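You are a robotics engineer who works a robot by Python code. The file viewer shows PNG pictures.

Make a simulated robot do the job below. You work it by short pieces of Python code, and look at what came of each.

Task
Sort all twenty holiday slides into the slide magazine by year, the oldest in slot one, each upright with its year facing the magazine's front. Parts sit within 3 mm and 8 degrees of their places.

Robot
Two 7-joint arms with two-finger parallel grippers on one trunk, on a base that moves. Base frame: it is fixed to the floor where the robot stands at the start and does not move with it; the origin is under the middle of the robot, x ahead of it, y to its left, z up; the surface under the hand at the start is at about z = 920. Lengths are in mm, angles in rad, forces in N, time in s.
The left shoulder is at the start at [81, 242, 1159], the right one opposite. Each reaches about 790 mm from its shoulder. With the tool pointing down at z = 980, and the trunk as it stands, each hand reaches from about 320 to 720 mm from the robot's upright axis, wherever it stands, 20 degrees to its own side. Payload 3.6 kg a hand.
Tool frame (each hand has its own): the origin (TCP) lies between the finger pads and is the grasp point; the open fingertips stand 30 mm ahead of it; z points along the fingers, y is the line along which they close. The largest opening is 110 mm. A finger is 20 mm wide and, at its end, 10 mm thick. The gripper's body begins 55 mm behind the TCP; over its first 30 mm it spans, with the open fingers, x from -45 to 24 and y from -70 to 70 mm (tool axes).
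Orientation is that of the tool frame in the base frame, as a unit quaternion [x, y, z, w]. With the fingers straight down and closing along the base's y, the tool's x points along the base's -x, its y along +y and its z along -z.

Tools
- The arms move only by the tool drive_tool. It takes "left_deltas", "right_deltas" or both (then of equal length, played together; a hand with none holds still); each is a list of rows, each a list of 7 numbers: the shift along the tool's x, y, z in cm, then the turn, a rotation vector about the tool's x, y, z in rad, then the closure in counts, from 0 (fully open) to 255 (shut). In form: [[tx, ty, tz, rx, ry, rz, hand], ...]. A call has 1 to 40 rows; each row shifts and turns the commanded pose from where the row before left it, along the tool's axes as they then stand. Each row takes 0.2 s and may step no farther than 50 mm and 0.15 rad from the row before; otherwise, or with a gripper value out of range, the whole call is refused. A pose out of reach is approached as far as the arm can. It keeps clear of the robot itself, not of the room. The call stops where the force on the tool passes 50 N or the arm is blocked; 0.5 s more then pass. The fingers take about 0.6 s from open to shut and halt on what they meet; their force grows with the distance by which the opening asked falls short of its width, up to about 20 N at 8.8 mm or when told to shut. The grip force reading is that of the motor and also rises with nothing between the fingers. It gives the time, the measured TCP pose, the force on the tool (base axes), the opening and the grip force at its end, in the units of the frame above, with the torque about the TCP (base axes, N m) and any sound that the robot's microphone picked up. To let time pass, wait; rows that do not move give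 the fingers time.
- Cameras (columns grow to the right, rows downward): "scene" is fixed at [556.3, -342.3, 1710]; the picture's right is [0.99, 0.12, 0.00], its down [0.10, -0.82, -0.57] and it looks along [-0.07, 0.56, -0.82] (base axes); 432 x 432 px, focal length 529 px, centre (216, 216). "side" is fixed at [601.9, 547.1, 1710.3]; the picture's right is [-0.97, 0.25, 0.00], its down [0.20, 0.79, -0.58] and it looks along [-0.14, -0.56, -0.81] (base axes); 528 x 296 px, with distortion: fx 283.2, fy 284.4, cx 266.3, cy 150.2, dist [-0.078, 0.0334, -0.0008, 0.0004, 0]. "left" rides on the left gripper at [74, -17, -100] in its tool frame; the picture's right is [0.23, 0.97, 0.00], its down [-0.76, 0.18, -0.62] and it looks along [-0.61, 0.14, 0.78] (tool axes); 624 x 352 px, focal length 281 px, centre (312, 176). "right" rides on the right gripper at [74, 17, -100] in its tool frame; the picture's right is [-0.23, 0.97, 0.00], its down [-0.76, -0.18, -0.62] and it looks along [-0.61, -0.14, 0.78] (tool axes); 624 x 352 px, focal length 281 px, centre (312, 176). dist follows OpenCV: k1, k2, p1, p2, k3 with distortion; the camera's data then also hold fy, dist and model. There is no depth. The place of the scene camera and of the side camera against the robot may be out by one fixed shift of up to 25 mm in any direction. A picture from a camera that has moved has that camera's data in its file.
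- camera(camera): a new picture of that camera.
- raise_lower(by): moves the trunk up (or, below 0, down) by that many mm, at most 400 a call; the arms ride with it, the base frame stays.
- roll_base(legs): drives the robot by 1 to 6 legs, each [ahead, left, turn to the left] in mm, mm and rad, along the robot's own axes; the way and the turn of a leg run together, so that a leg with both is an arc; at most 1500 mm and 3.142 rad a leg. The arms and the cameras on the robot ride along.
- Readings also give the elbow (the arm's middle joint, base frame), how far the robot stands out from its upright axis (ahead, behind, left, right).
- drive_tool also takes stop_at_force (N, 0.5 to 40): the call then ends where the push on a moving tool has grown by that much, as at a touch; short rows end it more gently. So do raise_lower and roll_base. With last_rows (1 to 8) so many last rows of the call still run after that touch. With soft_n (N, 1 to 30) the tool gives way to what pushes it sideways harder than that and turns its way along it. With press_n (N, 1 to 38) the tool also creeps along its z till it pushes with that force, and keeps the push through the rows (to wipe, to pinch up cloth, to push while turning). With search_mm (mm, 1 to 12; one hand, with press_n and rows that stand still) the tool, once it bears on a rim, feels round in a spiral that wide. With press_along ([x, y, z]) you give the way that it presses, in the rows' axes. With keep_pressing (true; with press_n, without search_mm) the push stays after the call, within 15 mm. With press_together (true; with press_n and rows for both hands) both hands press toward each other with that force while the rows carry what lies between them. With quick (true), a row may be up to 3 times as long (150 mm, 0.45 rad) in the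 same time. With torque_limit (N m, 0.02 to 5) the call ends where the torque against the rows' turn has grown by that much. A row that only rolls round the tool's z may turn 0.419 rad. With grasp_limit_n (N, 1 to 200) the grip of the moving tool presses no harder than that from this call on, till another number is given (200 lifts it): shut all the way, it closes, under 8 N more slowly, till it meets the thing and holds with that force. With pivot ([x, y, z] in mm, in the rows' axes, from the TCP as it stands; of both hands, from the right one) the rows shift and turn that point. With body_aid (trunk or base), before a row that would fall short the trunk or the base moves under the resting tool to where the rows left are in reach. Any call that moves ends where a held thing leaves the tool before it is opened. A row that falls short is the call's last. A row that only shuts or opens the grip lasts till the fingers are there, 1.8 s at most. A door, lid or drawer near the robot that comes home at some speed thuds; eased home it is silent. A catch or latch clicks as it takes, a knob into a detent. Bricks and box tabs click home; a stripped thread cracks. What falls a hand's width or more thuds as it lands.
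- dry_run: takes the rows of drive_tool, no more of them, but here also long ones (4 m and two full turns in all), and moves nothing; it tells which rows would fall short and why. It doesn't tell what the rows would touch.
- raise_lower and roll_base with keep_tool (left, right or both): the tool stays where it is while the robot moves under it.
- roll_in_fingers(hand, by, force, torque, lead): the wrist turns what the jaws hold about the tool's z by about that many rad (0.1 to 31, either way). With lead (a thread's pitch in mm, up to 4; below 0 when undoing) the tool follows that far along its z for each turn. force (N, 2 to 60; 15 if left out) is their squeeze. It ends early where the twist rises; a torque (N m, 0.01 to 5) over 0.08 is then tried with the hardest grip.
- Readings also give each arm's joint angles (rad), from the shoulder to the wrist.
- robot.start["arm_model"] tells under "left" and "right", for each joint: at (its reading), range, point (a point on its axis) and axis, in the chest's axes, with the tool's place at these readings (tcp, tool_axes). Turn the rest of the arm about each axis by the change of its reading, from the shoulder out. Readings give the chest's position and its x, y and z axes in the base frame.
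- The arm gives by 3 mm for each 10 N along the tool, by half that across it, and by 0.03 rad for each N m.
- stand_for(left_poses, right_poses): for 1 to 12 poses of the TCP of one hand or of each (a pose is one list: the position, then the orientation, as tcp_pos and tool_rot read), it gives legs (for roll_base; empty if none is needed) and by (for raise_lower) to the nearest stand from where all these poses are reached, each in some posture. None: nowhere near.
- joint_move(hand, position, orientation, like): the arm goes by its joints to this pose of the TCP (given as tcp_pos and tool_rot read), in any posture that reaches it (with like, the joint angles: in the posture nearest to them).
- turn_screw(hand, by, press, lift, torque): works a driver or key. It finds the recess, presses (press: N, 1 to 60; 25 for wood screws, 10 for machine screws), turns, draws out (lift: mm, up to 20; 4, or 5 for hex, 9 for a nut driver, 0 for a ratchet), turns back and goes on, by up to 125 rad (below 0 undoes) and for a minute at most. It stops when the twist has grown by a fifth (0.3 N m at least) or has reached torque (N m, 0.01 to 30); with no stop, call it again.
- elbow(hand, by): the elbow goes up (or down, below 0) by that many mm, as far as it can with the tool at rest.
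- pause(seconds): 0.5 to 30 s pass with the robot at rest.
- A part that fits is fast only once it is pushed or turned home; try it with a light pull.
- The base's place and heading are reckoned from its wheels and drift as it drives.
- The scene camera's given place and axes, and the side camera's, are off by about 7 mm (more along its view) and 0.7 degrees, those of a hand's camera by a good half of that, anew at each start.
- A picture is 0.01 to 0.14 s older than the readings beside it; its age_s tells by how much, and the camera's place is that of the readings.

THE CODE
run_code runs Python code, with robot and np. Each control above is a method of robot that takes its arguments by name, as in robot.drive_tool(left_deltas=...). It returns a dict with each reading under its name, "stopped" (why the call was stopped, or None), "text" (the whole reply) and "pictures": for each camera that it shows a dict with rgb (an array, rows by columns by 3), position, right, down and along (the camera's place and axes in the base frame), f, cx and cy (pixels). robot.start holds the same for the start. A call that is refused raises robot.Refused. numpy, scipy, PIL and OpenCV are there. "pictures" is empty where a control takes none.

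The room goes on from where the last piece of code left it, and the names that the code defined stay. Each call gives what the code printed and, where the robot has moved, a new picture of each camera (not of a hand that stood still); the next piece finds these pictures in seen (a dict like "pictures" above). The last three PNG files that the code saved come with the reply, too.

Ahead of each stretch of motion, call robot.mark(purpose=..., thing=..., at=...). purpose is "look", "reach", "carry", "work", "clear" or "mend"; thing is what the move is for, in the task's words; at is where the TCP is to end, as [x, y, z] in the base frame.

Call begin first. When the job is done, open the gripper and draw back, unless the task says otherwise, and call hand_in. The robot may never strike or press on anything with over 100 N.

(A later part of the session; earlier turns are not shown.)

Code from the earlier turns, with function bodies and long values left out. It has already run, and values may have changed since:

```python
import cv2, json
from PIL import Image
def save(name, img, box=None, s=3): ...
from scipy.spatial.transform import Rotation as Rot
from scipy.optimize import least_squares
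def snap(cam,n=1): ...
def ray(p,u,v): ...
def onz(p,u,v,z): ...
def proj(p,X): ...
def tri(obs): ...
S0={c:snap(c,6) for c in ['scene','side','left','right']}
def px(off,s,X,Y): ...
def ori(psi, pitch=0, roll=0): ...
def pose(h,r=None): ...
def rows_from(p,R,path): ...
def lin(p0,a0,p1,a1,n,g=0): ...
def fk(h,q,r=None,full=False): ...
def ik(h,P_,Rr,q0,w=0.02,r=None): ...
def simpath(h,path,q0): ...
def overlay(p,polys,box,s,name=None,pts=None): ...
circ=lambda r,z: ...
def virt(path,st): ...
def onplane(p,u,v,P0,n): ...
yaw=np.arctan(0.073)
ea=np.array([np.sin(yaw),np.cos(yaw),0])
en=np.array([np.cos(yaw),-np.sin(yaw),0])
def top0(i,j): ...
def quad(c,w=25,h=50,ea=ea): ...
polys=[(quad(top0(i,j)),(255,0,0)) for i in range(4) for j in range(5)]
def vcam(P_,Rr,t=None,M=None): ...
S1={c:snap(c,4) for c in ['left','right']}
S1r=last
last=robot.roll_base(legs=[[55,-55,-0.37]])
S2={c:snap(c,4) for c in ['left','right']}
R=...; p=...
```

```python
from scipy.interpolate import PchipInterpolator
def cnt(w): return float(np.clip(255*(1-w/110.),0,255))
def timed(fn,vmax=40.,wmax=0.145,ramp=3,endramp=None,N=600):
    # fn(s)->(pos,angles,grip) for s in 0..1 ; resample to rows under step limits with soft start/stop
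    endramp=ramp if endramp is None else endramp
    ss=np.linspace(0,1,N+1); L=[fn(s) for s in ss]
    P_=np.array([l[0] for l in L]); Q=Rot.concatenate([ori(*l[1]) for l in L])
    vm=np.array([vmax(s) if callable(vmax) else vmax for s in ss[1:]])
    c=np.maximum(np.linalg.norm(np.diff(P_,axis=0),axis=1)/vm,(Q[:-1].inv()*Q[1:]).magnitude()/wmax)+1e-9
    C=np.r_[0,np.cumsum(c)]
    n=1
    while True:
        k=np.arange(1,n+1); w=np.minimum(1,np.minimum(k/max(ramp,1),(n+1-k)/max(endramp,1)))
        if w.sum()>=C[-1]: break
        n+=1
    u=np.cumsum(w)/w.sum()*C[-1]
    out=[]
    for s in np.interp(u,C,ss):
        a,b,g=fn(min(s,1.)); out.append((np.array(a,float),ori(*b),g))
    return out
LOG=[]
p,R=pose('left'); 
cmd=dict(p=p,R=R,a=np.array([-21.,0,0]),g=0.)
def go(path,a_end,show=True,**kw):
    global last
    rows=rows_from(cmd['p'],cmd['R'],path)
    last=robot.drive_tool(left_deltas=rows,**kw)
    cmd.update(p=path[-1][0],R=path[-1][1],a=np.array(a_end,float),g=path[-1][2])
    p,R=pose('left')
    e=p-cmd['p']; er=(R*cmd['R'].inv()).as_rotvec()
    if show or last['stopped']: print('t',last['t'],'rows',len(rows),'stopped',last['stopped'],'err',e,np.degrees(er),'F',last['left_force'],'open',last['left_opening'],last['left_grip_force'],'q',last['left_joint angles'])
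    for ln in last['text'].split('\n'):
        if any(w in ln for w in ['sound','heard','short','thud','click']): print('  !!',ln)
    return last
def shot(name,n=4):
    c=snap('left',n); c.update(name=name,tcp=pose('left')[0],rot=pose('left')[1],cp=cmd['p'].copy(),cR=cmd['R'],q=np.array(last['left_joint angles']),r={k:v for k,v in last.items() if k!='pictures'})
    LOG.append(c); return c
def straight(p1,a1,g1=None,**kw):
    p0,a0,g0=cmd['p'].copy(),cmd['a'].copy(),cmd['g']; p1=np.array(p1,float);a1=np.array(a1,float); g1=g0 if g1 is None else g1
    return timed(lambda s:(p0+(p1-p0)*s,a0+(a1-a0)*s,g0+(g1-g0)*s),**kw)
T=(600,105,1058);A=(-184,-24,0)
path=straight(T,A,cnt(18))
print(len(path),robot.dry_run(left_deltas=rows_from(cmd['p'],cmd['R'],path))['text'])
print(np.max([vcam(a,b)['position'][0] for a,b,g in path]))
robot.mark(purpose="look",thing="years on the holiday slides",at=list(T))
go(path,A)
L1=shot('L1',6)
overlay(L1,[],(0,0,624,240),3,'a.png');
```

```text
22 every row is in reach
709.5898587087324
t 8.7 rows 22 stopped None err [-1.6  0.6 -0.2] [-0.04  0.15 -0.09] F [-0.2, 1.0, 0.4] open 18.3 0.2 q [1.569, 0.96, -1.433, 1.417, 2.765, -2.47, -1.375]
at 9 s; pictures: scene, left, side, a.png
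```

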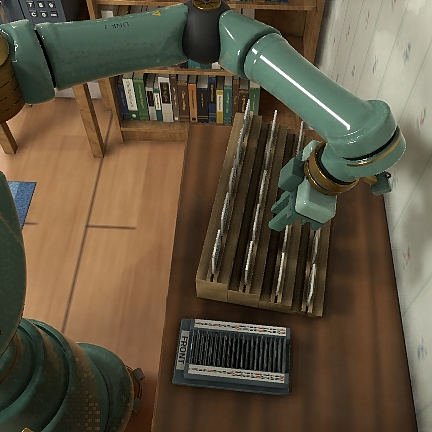

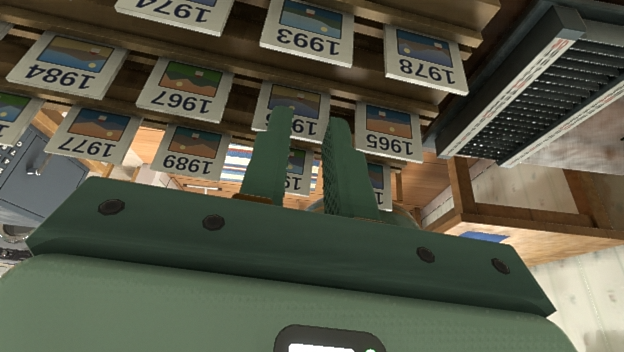

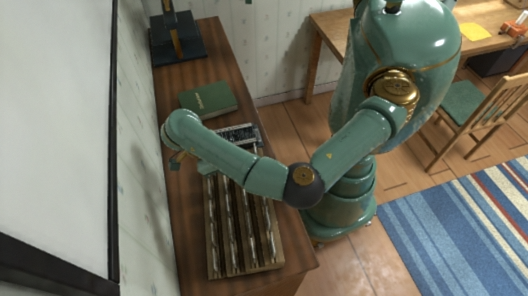

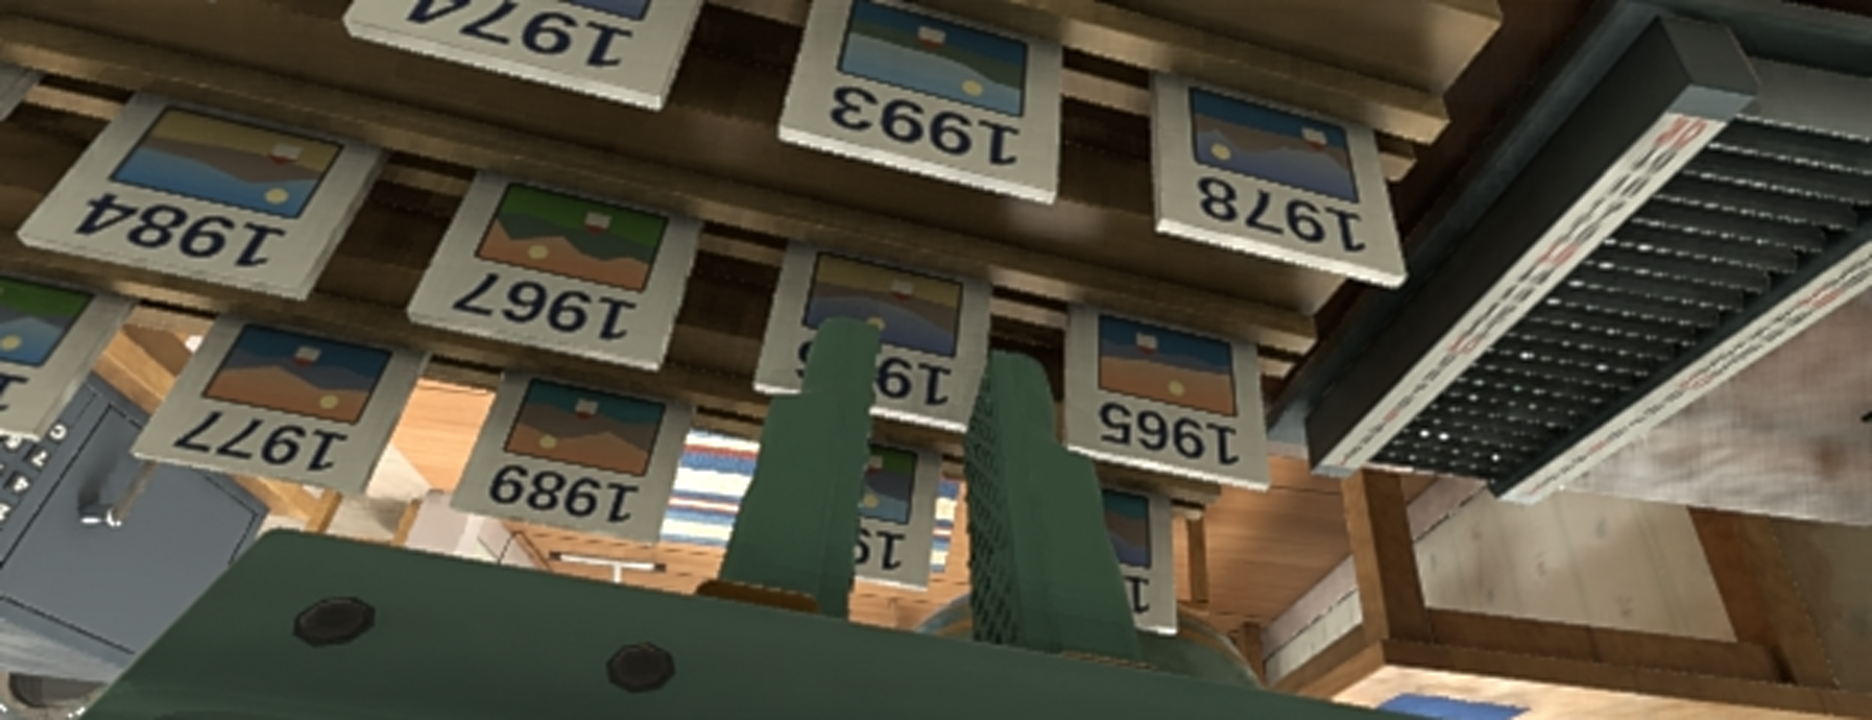

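```python
mask=np.zeros((352,624),np.uint8)
cv2.fillPoly(mask,[np.array([(0,256),(28,238),(88,175),(238,194),(255,131),(267,128),(273,104),(295,104),(286,204),(322,210),(321,140),(330,114),(348,118),(354,149),(366,151),(382,218),(515,243),(558,312),(624,352),(0,352)],np.int32)],1)
mask=cv2.dilate(mask,np.ones((7,7),np.uint8))
lab=np.array([[top0(i,j)+en*1.6+ea*a-[0,0,b] for b in (3,15) for a in (-20,-7,7,20)] for i in range(4) for j in range(5)])
tops=np.array([top0(i,j)+ea*a for i in range(4) for j in range(5) for a in (-25,0,25)])
def vis(P_,A):
    Rr=ori(*A); c=vcam(P_,Rr)
    if c['position'][0]>730-0.08*(c['position'][1]-130): return None
    tips=np.array(P_)+Rr.apply([[x,y,30] for x in(-10,10) for y in (-20,20)])
    for t_ in tips:
        near=np.hypot(*(tops[:,:2]-t_[:2]).T)<32
        if near.any() and t_[2]<tops[near,2].max()+12: return None
    if tips[:,2].min()<995: return None
    uv=proj(c,lab.reshape(-1,3)).reshape(20,8,2)
    ok=(uv[...,0]>2)&(uv[...,0]<621)&(uv[...,1]>2)&(uv[...,1]<349)
    ui=np.clip(uv.astype(int),0,[623,351]); ok&=mask[ui[...,1],ui[...,0]]==0
    d1=uv[:,3]-uv[:,0]; d2=uv[:,4]-uv[:,0]; w=np.linalg.norm(d1,axis=1)
    h=np.abs(d1[:,0]*d2[:,1]-d1[:,1]*d2[:,0])/w
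    return np.where(ok.all(1)&(w>28),h,0)
need=[0,1,4,6,9,13,14,15,16,17,18,19]
rng=np.random.default_rng(0); C=[]
for k in range(30000):
    P_=rng.uniform([580,100,1020],[670,300,1130]); A=rng.uniform([-200,-25,0],[-150,0,0])
    v=vis(P_,A)
    if v is not None: C.append((P_,A,v[need]))
V=np.array([c[2] for c in C]); print(len(C))
for thr in (7,9):
    n=(V>thr).sum(1); k=n.argmax(); print(thr,n[k],C[k])
idx=np.where((V>7).sum(1)>=4)[0]; print(len(idx))
best=[]
for a in idx:
    m=np.maximum(V[a],V[idx]).min(1); b=m.argmax(); best.append((m[b],a,idx[b]))
best.sort(reverse=True)
for m,a,b in best[:10:2]: print(m,C[a],C[b],sep='\n')
```

```text
13435
7 7 (array([ 621.31,  256.1 , 1097.64]), array([-181.55,  -12.6 ,    0.  ]), array([ 8.95,  9.34, 10.75,  8.58, 10.03,  7.96,  8.47,  0.  ,  4.38,  0.  ,  0.  ,  0.  ]))
9 7 (array([ 612.26,  217.03, 1079.5 ]), array([-198.44,  -24.22,    0.  ]), array([13.11, 12.8 , 11.97, 13.53, 12.5 , 12.83, 12.44,  0.  ,  0.  ,  0.  ,  0.  ,  0.  ]))
3329
7.684975144775085
(array([ 602.33,  198.38, 1107.36]), array([-185.65,  -17.81,    0.  ]), array([ 9.7 , 10.02, 11.11,  9.57, 10.77,  0.  ,  0.  ,  0.  ,  0.  ,  0.  ,  0.  ,  0.  ]))
(array([ 631.92,  162.19, 1054.18]), array([-195.03,   -9.2 ,    0.  ]), array([ 0.  ,  0.  ,  0.  ,  0.  ,  0.  , 10.66, 10.68,  7.68,  7.7 ,  7.71,  7.73,  7.74]))
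7.684975144775085
(array([ 600.9 ,  230.91, 1118.4 ]), array([-181.35,  -16.71,    0.  ]), array([ 8.64,  9.03, 10.49,  8.34,  9.87,  0.  ,  0.  ,  0.  ,  0.  ,  0.  ,  0.  ,  0.  ]))
(array([ 631.92,  162.19, 1054.18]), array([-195.03,   -9.2 ,    0.  ]), array([ 0.  ,  0.  ,  0.  ,  0.  ,  0.  , 10.66, 10.68,  7.68,  7.7 ,  7.71,  7.73,  7.74]))
7.684975144775085
(array([ 608.6 ,  261.29, 1087.53]), array([-179.06,  -18.  ,    0.  ]), array([ 9.51, 10.04, 12.02,  9.54, 11.71,  9.5 ,  0.  ,  0.  ,  0.  ,  0.  ,  0.  ,  0.  ]))
(array([ 631.92,  162.19, 1054.18]), array([-195.03,   -9.2 ,    0.  ]), array([ 0.  ,  0.  ,  0.  ,  0.  ,  0.  , 10.66, 10.68,  7.68,  7.7 ,  7.71,  7.73,  7.74]))
7.684975144775085
(array([ 615.89,  228.29, 1071.85]), array([-186.06,  -15.87,    0.  ]), array([10.99, 11.34, 12.55, 11.  , 12.34, 10.7 , 11.22,  0.  ,  0.  ,  0.  ,  0.  ,  0.  ]))
(array([ 631.92,  162.19, 1054.18]), array([-195.03,   -9.2 ,    0.  ]), array([ 0.  ,  0.  ,  0.  ,  0.  ,  0.  , 10.66, 10.68,  7.68,  7.7 ,  7.71,  7.73,  7.74]))
7.684975144775085
(array([ 585.35,  221.9 , 1101.08]), array([-195.31,  -15.75,    0.  ]), array([11.02, 10.98, 10.85, 10.23, 10.09,  0.  ,  0.  ,  0.  ,  0.  ,  0.  ,  0.  ,  0.  ]))
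(array([ 631.92,  162.19, 1054.18]), array([-195.03,   -9.2 ,    0.  ]), array([ 0.  ,  0.  ,  0.  ,  0.  ,  0.  , 10.66, 10.68,  7.68,  7.7 ,  7.71,  7.73,  7.74]))
at 9 s; pictures: none, as the robot has not moved
```

```python
T=(615,228,1072);A=(-187,-17,0); print(vis(T,A))
robot.mark(purpose="look",thing="years on the holiday slides",at=list(T))
go(straight(T,A,vmax=35),A)
L2=shot('L2',6)
T=(635,165,1050);A=(-192,-8,0); print(vis(T,A))
robot.mark(purpose="look",thing="years on the holiday slides",at=list(T))
go(straight(T,A,vmax=30),A)
L3=shot('L3',6)
for n,c in (('a.png',L2),('b.png',L3)):
    Image.fromarray(overlay(c,[],(0,0,624,240),3)[::-1,::-1]).save(n)
```

```text
[11.17 11.49  0.    0.   12.57 10.91 11.26  0.    0.   12.49  0.   10.21 10.61 11.04 11.52  0.    0.    0.    0.    0.  ]
t 10.8 rows 6 stopped None err [-2.   1.  -0.5] [-0.01  0.06 -0.07] F [-0.2, 0.7, -0.4] open 18.3 0.0 q [1.52, 1.208, -1.311, 1.431, 2.642, -2.525, -1.646]
[ 0.    0.    0.    0.    0.   11.9   0.    0.    0.    0.   10.38 10.54  0.   10.9  11.09  7.44  7.58  7.72  7.87  0.  ]
t 12.3 rows 5 stopped None err [-1.  -0.8 -1.3] [-0.24  0.1   0.16] F [-0.1, -0.8, 0.4] open 18.3 0.1 q [1.396, 1.107, -1.182, 1.515, 2.354, -2.297, -1.754]
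at 12 s; pictures: scene, left, side, a.png, b.png
```

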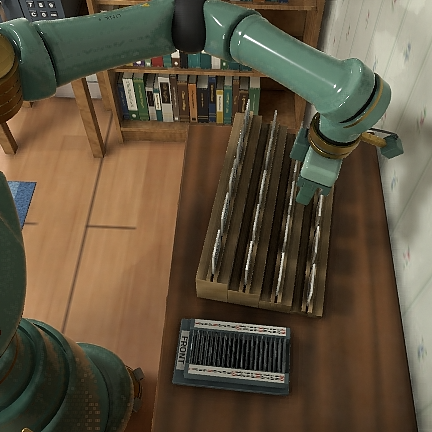

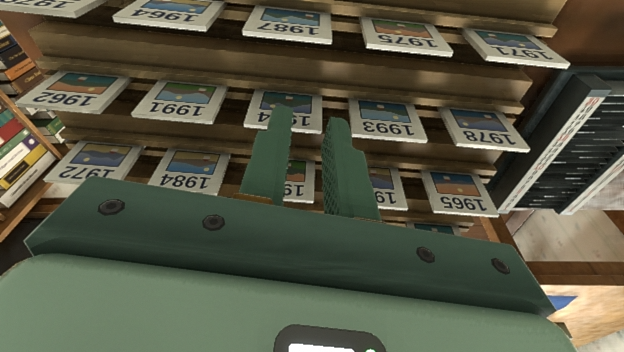

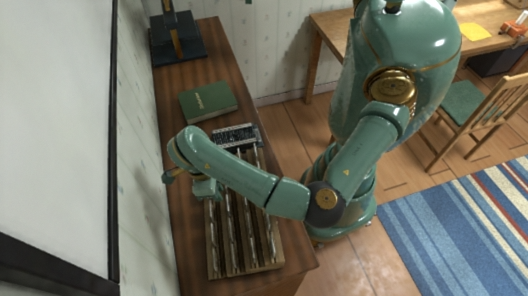

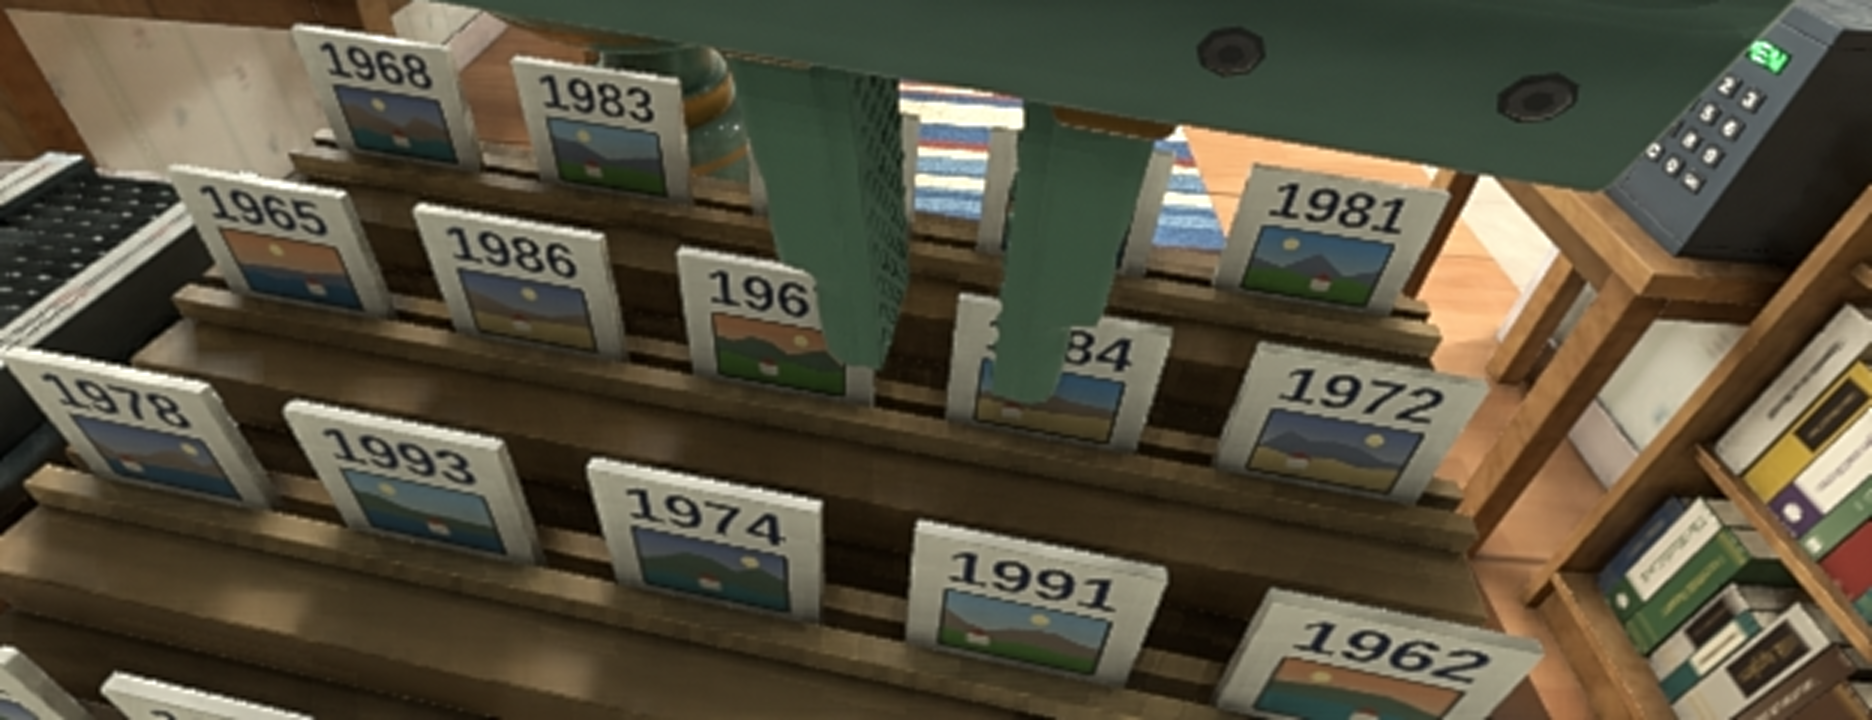

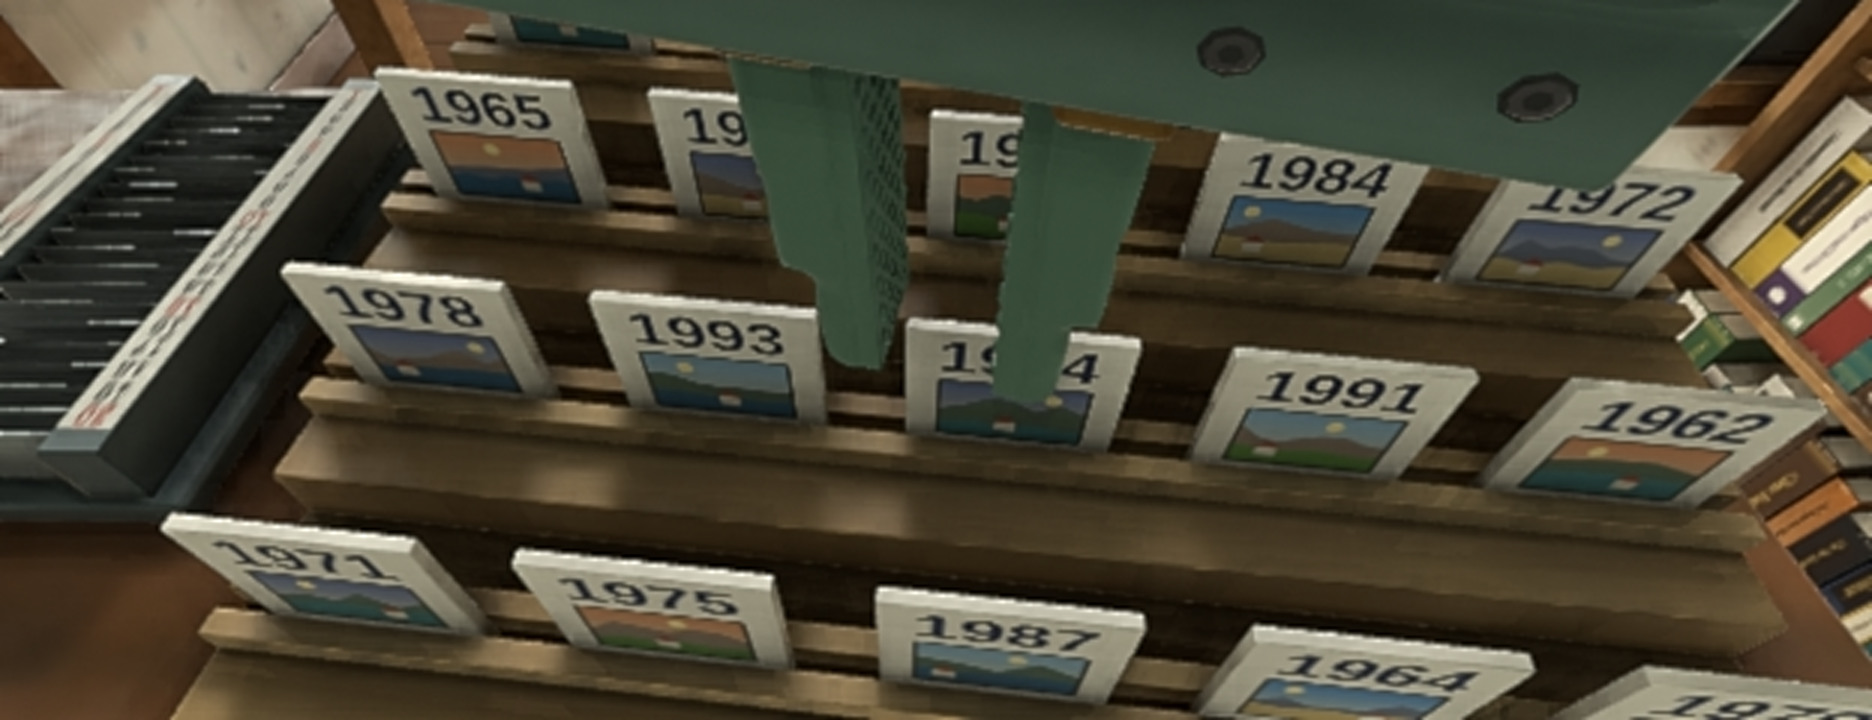

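```python
def rect(c,O,ex,ey,W,H,s):
    gx,gy=np.meshgrid((np.arange(int(W*s))+.5)/s,(np.arange(int(H*s))+.5)/s)
    X=np.array(O)+gx[...,None]*ex+gy[...,None]*ey
    uv=proj(c,X.reshape(-1,3)).reshape(*gx.shape,2).astype(np.float32)-0.5
    return cv2.remap(c['rgb'],uv[...,0],uv[...,1],cv2.INTER_CUBIC)
src=[[L2,L2,L1,L1,L2],[L1,L2,L1,L3,L2],[L1,L1,L2,L2,L2],[L3]*5]
dz=np.array([0,0,-1.])
Image.fromarray(np.vstack([np.hstack([rect(src[i][j],top0(i,j)+en*1.6-ea*32-dz*6,ea,dz,64,36,5) for j in range(5)]) for i in range(4)])).save('a.png')
Image.fromarray(overlay(L3,[],(0,0,120,40),12)[::-1,::-1]).save('b.png')
for c in LOG:
    print(c['name'],c['rot'].inv().apply(c['position']-c['tcp']),c['cR'].inv().apply(c['position']-c['cp']))
```

```text
L1 [  75.47  -18.13 -100.26] [ 74.35 -18.5  -99.22]
L2 [  75.25  -16.19 -100.7 ] [ 73.5  -16.84 -99.54]
L3 [  74.55  -17.9  -100.  ] [ 73.97 -17.56 -98.45]
at 12 s; pictures: a.png, b.png
```

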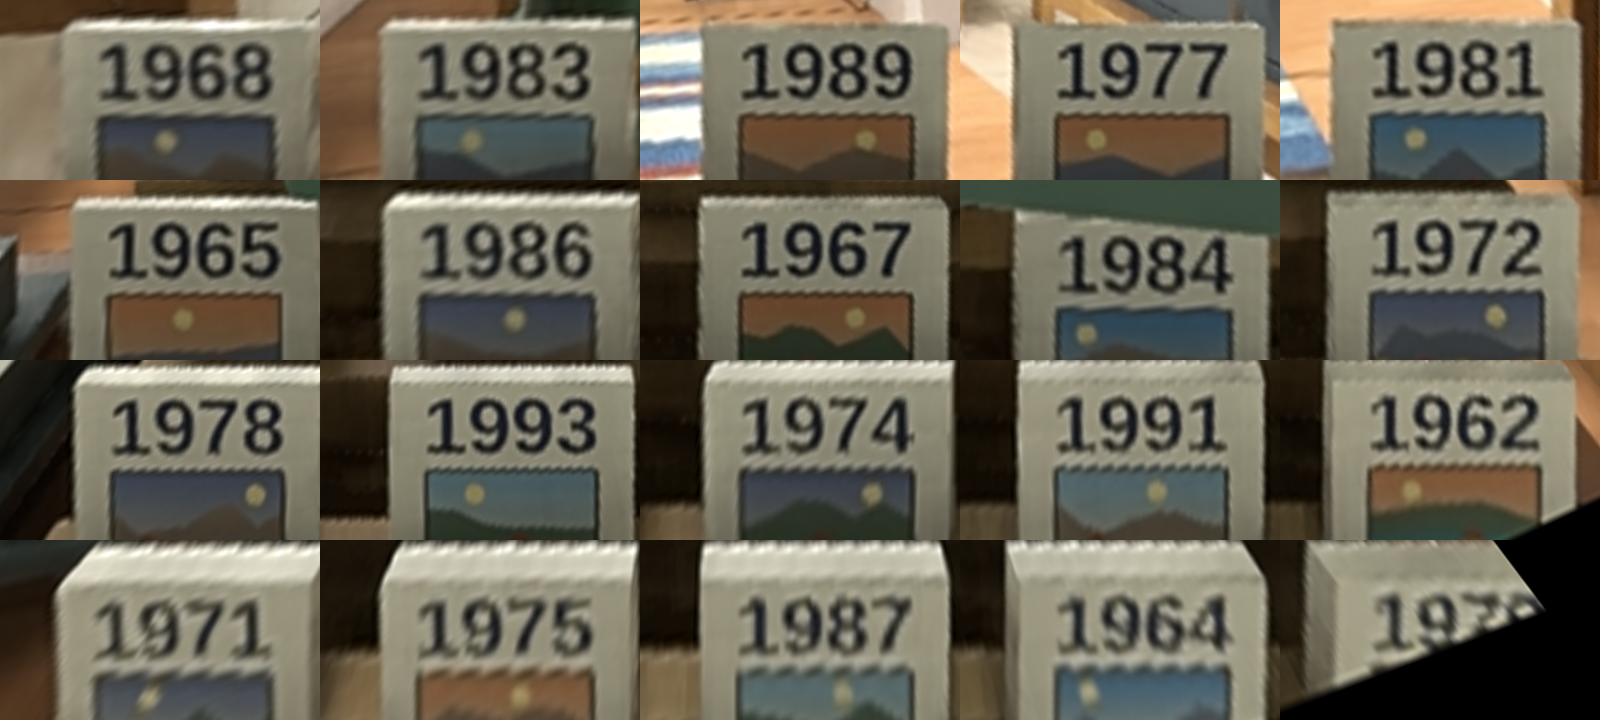

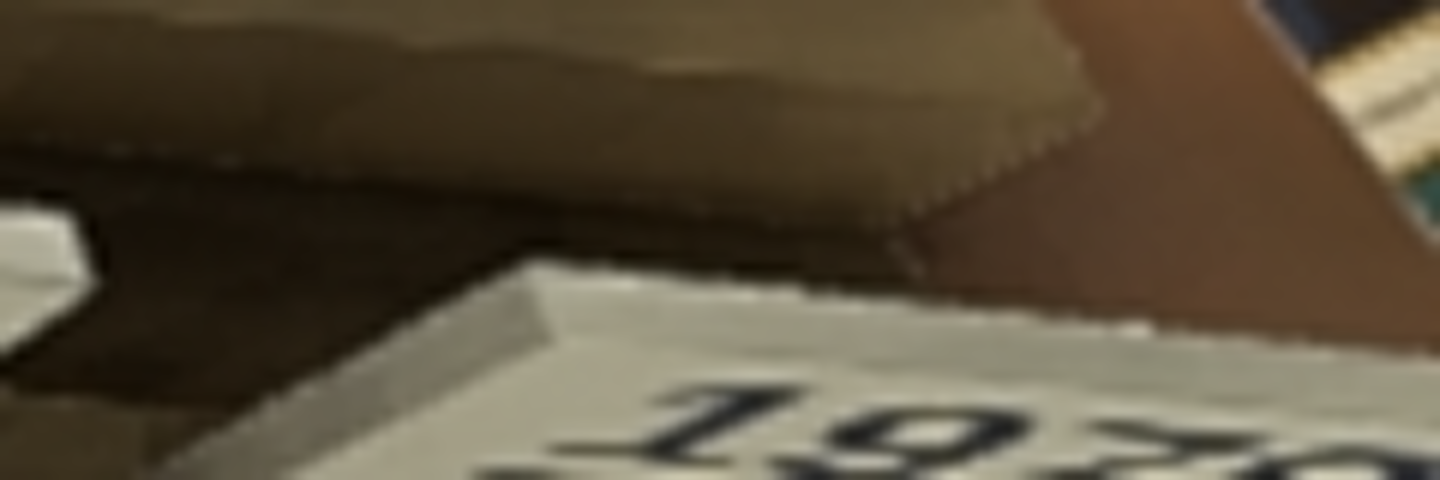

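```python
from scipy.ndimage import map_coordinates, gaussian_filter
TH=3.0
maskO=np.zeros((352,624),np.uint8)
cv2.fillPoly(maskO,[np.array([(0,225),(35,180),(72,160),(140,108),(160,105),(180,84),(203,86),(203,125),(165,186),(414,228),(396,160),(410,133),(425,135),(458,170),(495,238),(515,243),(558,312),(624,352),(0,352)],np.int32)],1)
maskO=cv2.dilate(maskO,np.ones((7,7),np.uint8))
def gray(c):
    if 'g' not in c: c['g']=gaussian_filter((c['rgb'].astype(float).mean(2)/255),0.5)
    return c['g']
def find_edges(c,A,B,IN,n=8,rad=3.,m=None,minc=0.10,t0=.15,t1=.85,pol=1):
    # edge A-B, IN = a 3D point on the bright side. returns (t, uv found)
    t=np.linspace(t0,t1,n); X=A+(B-A)*t[:,None]
    if ((X-c['position'])@c['along']).min()<20: return []
    uv=proj(c,X); ab=proj(c,np.array([A,B])); d=ab[1]-ab[0]
    if np.linalg.norm(d)<5: return []
    d/=np.linalg.norm(d); nn=np.array([-d[1],d[0]])
    if (proj(c,IN)[0]-ab[0])@nn<0: nn=-nn
    s=np.arange(-rad-1,rad+1.01,0.25); out=[]; g=gray(c)
    for tt,q in zip(t,uv):
        if not(4<q[0]<620 and 4<q[1]<348): continue
        if m is not None and m[int(q[1]),int(q[0])]: continue
        pr=np.mean([map_coordinates(g,[q[1]-.5+s*nn[1]+k*d[1],q[0]-.5+s*nn[0]+k*d[0]],order=1,mode='nearest') for k in(-1,0,1)],0)*pol
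        gr=pr[8:]-pr[:-8]; sm=s[4:-4]; k=np.argmax(gr*np.exp(-(sm/(2*rad))**2))
        if k==0 or k==len(gr)-1 or gr[k]<minc: continue
        lo,hi=max(k-4,0),min(k+5,len(gr)); w=np.maximum(gr[lo:hi]-0.7*gr[k],0)
        out.append((tt,q+nn*(w@sm[lo:hi])/w.sum()))
    return out
def box_sil(C,ex,ey,ez,h,cam):
    # silhouette edges of a box; returns list of (signsA,signsB)
    ax=[ex,ey,ez]; out=[]
    fr=lambda k,sg:(cam-(C+sg*h[k]*ax[k]))@(sg*ax[k])>0
    for k in range(3):
        a,b=[i for i in range(3) if i!=k]
        for sa in(-1,1):
            for sb in(-1,1):
                if fr(a,sa)!=fr(b,sb):
                    s0=np.zeros(3);s0[a]=sa;s0[b]=sb;s1=s0.copy();s0[k]=-1;s1[k]=1;out.append((k,s0,s1))
    return out
def hits_box(cam,X,C,Ax,h):
    o=Ax@(cam-C); d=Ax@(X-cam); d=np.where(abs(d)<1e-9,1e-9,d)
    t1=(-h-o)/d;t2=(h-o)/d; tn=np.minimum(t1,t2).max();tf=np.maximum(t1,t2).min()
    return tn<tf and tn<0.98 and tf>0
# parameters
PAR=dict(rack=np.array([502.6,47.5,1030,np.degrees(yaw),70,50,18]),size=np.array([3.0,50.]),he=np.zeros(6),drift=np.zeros(3),sl=np.zeros((20,2)))
def rack_axes(P):
    y=np.radians(P['rack'][3]); return np.array([[np.cos(y),-np.sin(y),0],[np.sin(y),np.cos(y),0],[0,0,1.]])
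def slide_top(P,k):
    i,j=divmod(k,5); r=P['rack']; Ax=rack_axes(P)
    return r[:3]+Ax[1]*(r[4]*j+P['sl'][k,1])+Ax[0]*(r[5]*i+P['sl'][k,0])-Ax[2]*r[6]*i
CAMt=np.array([74.,-17.3,-100.]); 
_a=np.array([-0.6072,0.1414,0.7819]);_a/=np.linalg.norm(_a);_r=np.cross([0,0,-1.],_a);_r/=np.linalg.norm(_r)
if _r[1]<0:_r=-_r
CAMR=np.c_[_r,np.cross(_a,_r),_a]; print(CAMR)
def cam_tool(c):
    M=Rot.from_matrix(np.c_[c['right'],c['down'],c['along']]@CAMR.T)
    return c['position']-M.apply(CAMt),M
def calcam(c,P,dv=np.zeros(6),pose_=None):
    t,M=cam_tool(c) if pose_ is None else pose_
    if c.get('pre'):
        D=Rot.from_euler('z',P['drift'][2],degrees=True); o=np.array([550,150,0]); t=D.apply(t-o)+o+[*P['drift'][:2],0]; M=D*M
    t=t+dv[:3]; M=Rot.from_rotvec(np.radians(dv[3:]))*M
    v=vcam(t,M,CAMt+P['he'][:3],CAMR@Rot.from_rotvec(np.radians(P['he'][3:])).as_matrix()); v['rgb']=c['rgb']; v['g']=gray(c)
    return v
S0['left'].update(pre=True,name='S0',mask=maskO);S1['left'].update(pre=True,name='S1',mask=maskO);S2['left'].update(name='S2',mask=maskO)
for c in (L1,L2,L3): c['mask']=mask
VIEWS=[S0['left'],S1['left'],S2['left'],L1,L2,L3]
def slide_box(P,k):
    Ax=rack_axes(P); return slide_top(P,k)-[0,0,25],Ax,np.array([P['size'][0]/2,P['size'][1]/2,25])
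def obs_slides(c,v,P,rad):
    out=[]; pres=c.get('present',range(20)); bx={k:slide_box(P,k) for k in pres}
    for k in pres:
        C,Ax,h=bx[k]
        for a,s0,s1 in box_sil(C,*Ax,h,v['position']):
            if a==0 or (a==1 and s0[2]<0): continue
            A=C+(s0*h)@Ax;B=C+(s1*h)@Ax
            for tt,uv in find_edges(v,A,B,C,n=6 if a==1 else 4,rad=rad,m=c['mask'],t0=.15 if a==1 else .4,t1=.88):
                X=A+(B-A)*tt
                if any(hits_box(v['position'],X,b[0],b[1],b[2]+2) for kk,b in bx.items() if kk!=k): continue
                out.append(np.r_[k,s0,s1,uv])
    return np.array(out).reshape(-1,9)
def line_res(v,A,B,uv):
    a=proj(v,A);b=proj(v,B);d=b-a;d/=np.linalg.norm(d,axis=1)[:,None]
    return (uv-a)[:,0]*d[:,1]-(uv-a)[:,1]*d[:,0]
def res_slides(v,P,O):
    if len(O)==0: return np.zeros(0)
    T_=np.array([slide_top(P,k) for k in range(20)])[O[:,0].astype(int)]-[0,0,25]; Ax=rack_axes(P); h=np.array([P['size'][0]/2,P['size'][1]/2,25])
    return line_res(v,T_+(O[:,1:4]*h)@Ax,T_+(O[:,4:7]*h)@Ax,O[:,7:9])
def pack(P,keys): return np.concatenate([P[k].ravel() for k in keys])
def unpack(P,keys,x):
    Q=dict(P);i=0
    for k in keys: n=P[k].size;Q[k]=x[i:i+n].reshape(P[k].shape);i+=n
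    return Q
PAR['dv']=np.zeros((len(VIEWS),6))
def solve(sig_t,sig_r,rads=(4,3,2,1.5)):
    global PAR
    keys=['rack','size','he','drift','sl','dv']
    for rad in rads:
        OB=[obs_slides(c,calcam(c,PAR,d),PAR,rad) for c,d in zip(VIEWS,PAR['dv'])]
        def f(x):
            P=unpack(PAR,keys,x)
            r=np.concatenate([res_slides(calcam(c,P,d),P,O) for c,d,O in zip(VIEWS,P['dv'],OB)])/0.4
            r=np.sign(r)*np.sqrt(np.log1p(r*r))
            return np.r_[r,P['he']/[3,3,3,.4,.4,.4],P['drift']/[5,5,.5],P['sl'].ravel()/0.3,(P['dv']/([sig_t]*3+[sig_r]*3)).ravel(),(P['rack'][4:]-[70,50,18])/0.3]
        s=least_squares(f,pack(PAR,keys),max_nfev=15); PAR=unpack(PAR,keys,s.x)
    print('cost',s.cost,[ (len(O),round(float(np.median(abs(res_slides(calcam(c,PAR,d),PAR,O)))),2)) for c,d,O in zip(VIEWS,PAR['dv'],OB)])
    for k in keys: print(k,PAR[k].T if k=='sl' else PAR[k])
solve(0.6,0.1)
```

```text
[[ 0.23 -0.76 -0.61]
 [ 0.97  0.18  0.14]
 [ 0.   -0.62  0.78]]
cost 94.42618652859453 [(188, 0.07), (195, 0.09), (104, 0.09), (89, 0.08), (150, 0.09), (159, 0.08)]
rack [ 502.75   49.85 1031.07    3.99   70.04   50.03   17.91]
size [ 2.85 50.23]
he [-0.87  2.66 -3.07  0.39  0.01 -0.02]
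drift [-1.43  0.52  0.15]
sl [[-0.08 -0.11 -0.09 -0.07  0.    0.03  0.05  0.07  0.08  0.11  0.03  0.05  0.05  0.06  0.11 -0.07 -0.08 -0.11 -0.07  0.03]
 [ 0.08 -0.04  0.03 -0.01  0.1  -0.04  0.02  0.   -0.01 -0.06  0.01  0.01  0.01  0.02 -0.   -0.02 -0.12  0.02  0.13 -0.12]]
dv [[ 1.37  0.26  0.12  0.05 -0.02 -0.02]
 [-1.39 -0.25 -0.37 -0.03  0.09  0.03]
 [ 0.03  0.01 -0.23  0.01 -0.03 -0.05]
 [ 0.24 -1.05 -0.24  0.01 -0.08 -0.01]
 [ 0.25  0.8  -0.46 -0.02  0.01  0.01]
 [-0.49  0.23  1.17  0.09  0.07  0.03]]
at 12 s; pictures: none, as the robot has not moved
```

```python
def report(idx):
    for k in idx:
        c=VIEWS[k];d=PAR['dv'][k]; t,M=cam_tool(c); t2=t+d[:3]; M2=Rot.from_rotvec(np.radians(d[3:]))*M
        print(c['name'],'fit-cmd',t2-c['cp'],np.degrees((M2*c['cR'].inv()).as_rotvec()),'| camread-cmd',t-c['cp'],'| tcp-cmd',c['tcp']-c['cp'])
report([3,4,5])
CV=[calcam(c,PAR,d) for c,d in zip(VIEWS,PAR['dv'])]
overlay(CV[3],[],(420,0,624,180),7,'a.png')
overlay(CV[5],[],(484,50,624,230),7,'b.png')
im1=overlay(CV[1],[],(0,0,110,80),8);im2=overlay(CV[2],[],(185,0,295,80),8)
Image.fromarray(np.hstack([im1,im2])).save('c.png')
```

```text
L1 fit-cmd [ 0.08  0.42 -0.72] [ 0.01  0.12 -0.16] | camread-cmd [-0.15  1.47 -0.48] | tcp-cmd [-1.6  0.6 -0.2]
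L2 fit-cmd [-0.35  0.57 -0.85] [ 0.09 -0.04  0.02] | camread-cmd [-0.6  -0.24 -0.4 ] | tcp-cmd [-2.   1.  -0.5]
L3 fit-cmd [-0.94  0.06 -0.1 ] [-0.16  0.23  0.09] | camread-cmd [-0.45 -0.17 -1.27] | tcp-cmd [-1.  -0.8 -1.3]
at 12 s; pictures: a.png, b.png, c.png
```

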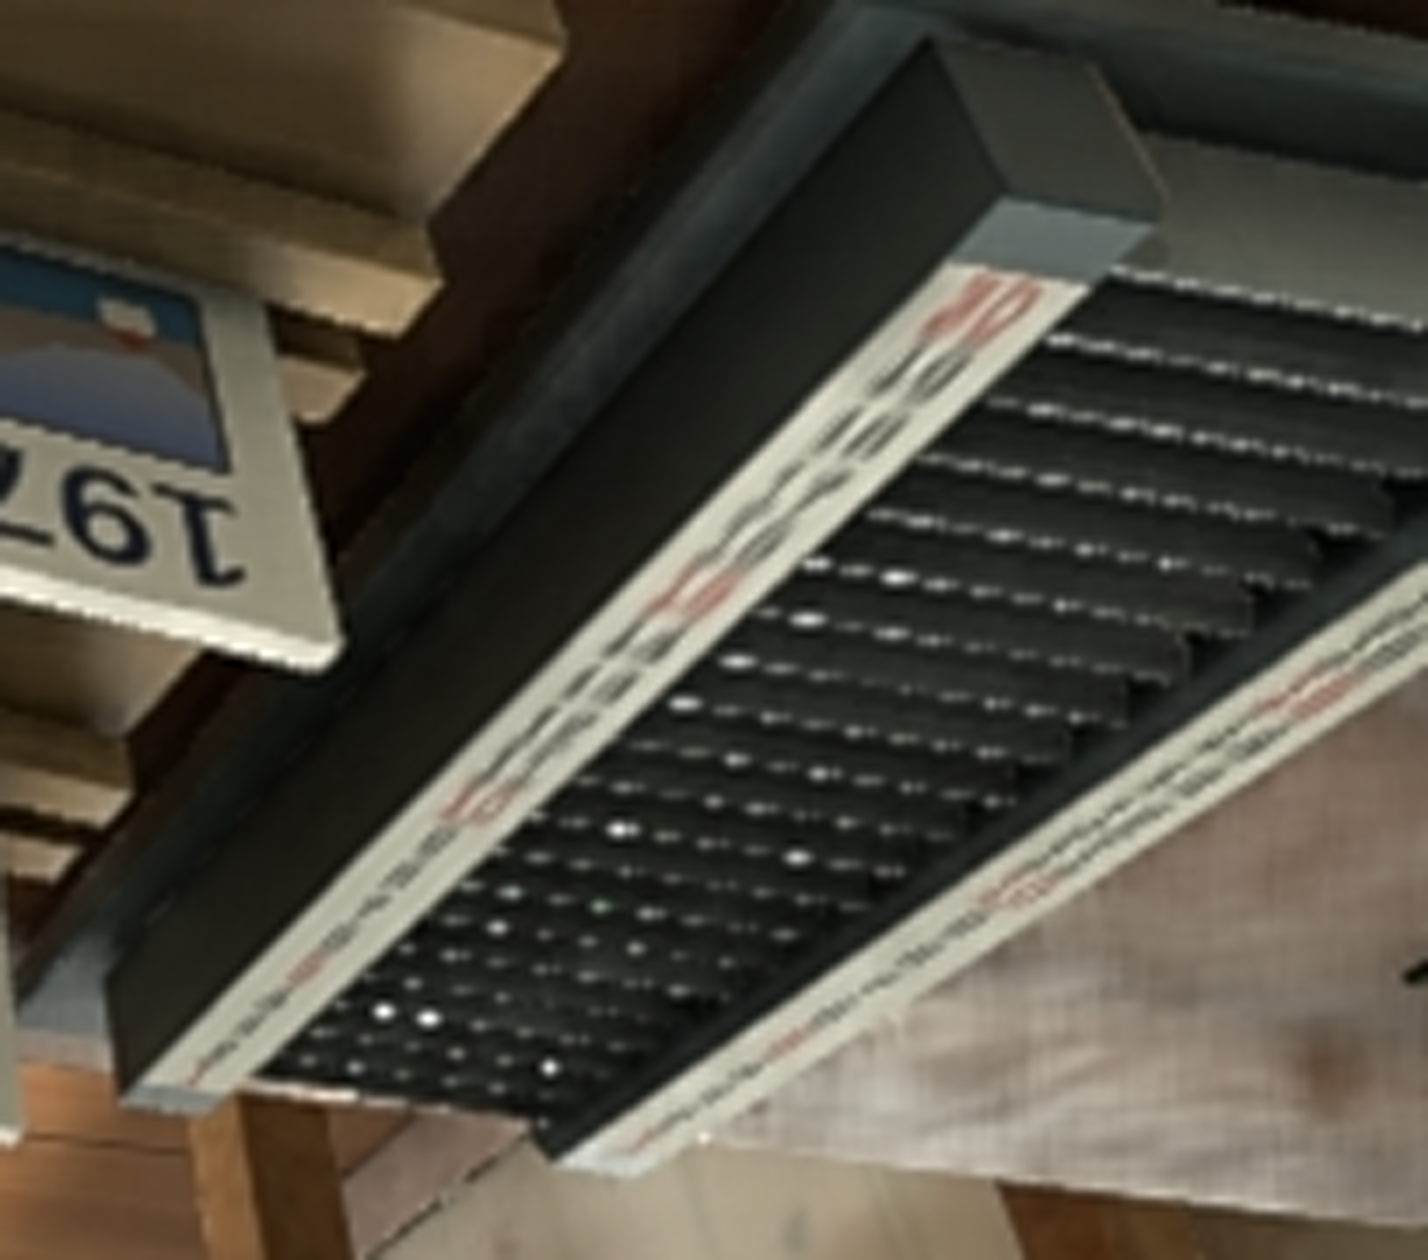

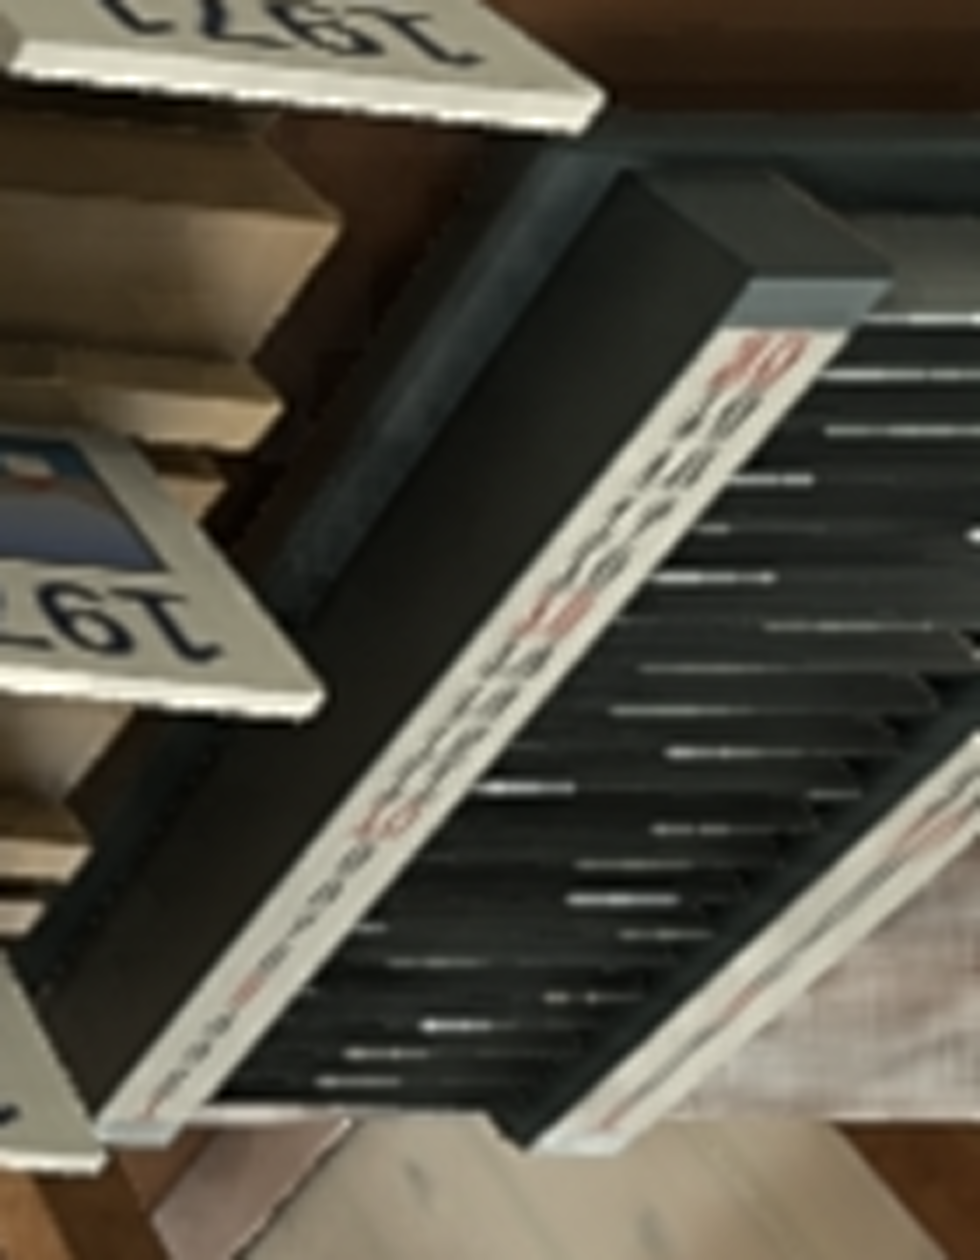

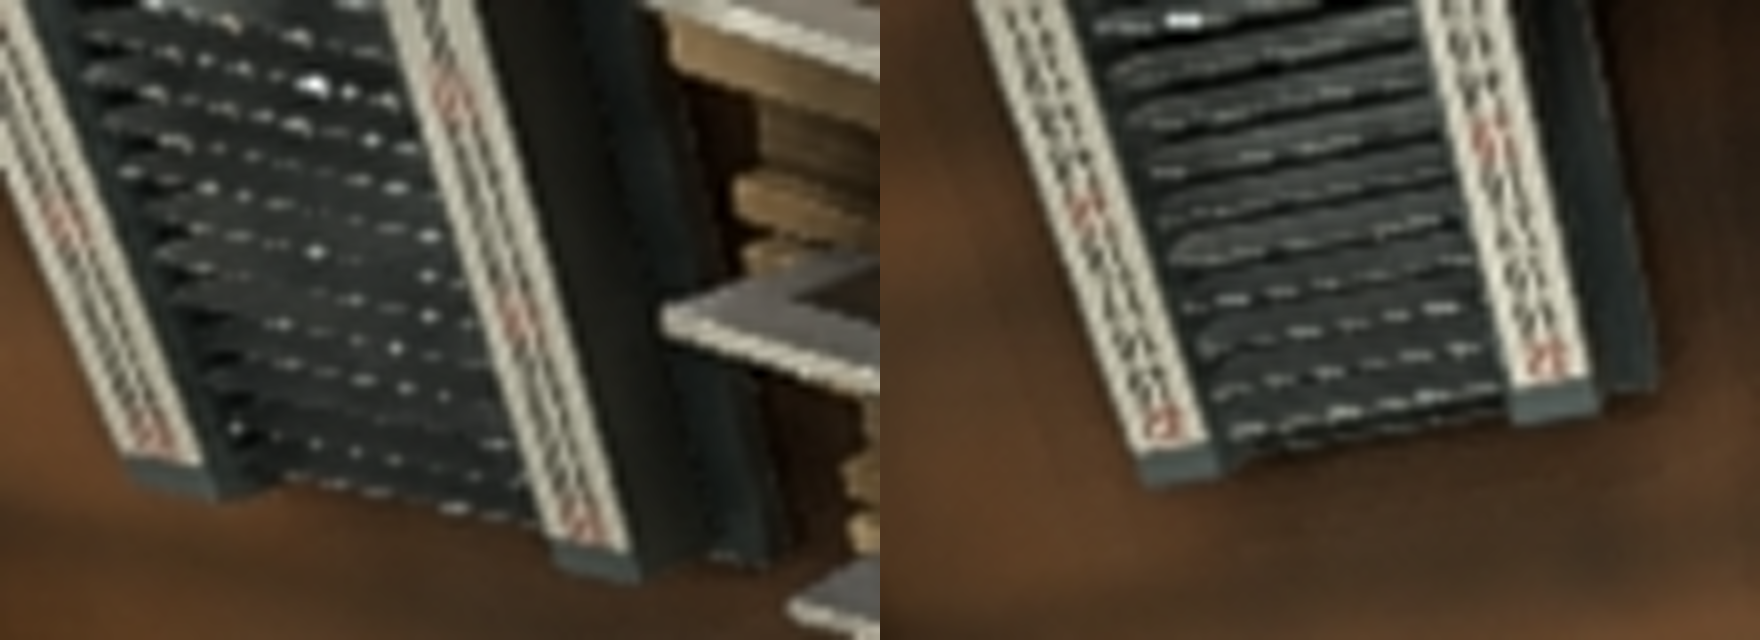

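```python
pts={'Lbo':[(3,(420,0),7,944,264),(5,(484,50),7,722,327),(1,(0,0),8,629,553),(2,(185,0),8,1588-880,378)],
     'Lbi':[(3,(420,0),7,1094,283),(5,(484,50),7,850,331),(1,(0,0),8,550,538),(2,(185,0),8,1510-880,388)],
     'Rbi':[(1,(0,0),8,198,468),(2,(185,0),8,1208-880,443)],'Rbo':[(1,(0,0),8,119,452),(2,(185,0),8,1132-880,452)],
     'Lfo':[(3,(420,0),7,135,1087),(5,(484,50),7,101,1123),(4,(0,0),1,0,0)][:2]}
for k,v in pts.items(): print(k,*tri([(CV[i],*px(o,s,X,Y)) for i,o,s,X,Y in v]))
```

```text
Lbo [617.85 -35.43 952.28] [array([ 0.5, -0.5]), array([-0.3,  0.4]), array([0.2, 0.2]), array([-0.1, -0.2])]
Lbi [618.08 -49.14 951.85] [array([-0.4,  0.1]), array([ 0.2, -0.1]), array([-0.1, -0.1]), array([0.1, 0.1])]
Rbi [ 618.34 -103.37  954.88] [array([0.3, 0.3]), array([-0.2, -0.3])]
Rbo [ 618.79 -117.4   953.36] [array([-0. , -0.1]), array([0., 0.])]
Lfo [488.87 -32.49 958.44] [array([-0., -0.]), array([0., 0.])]
at 12 s; pictures: none, as the robot has not moved
```

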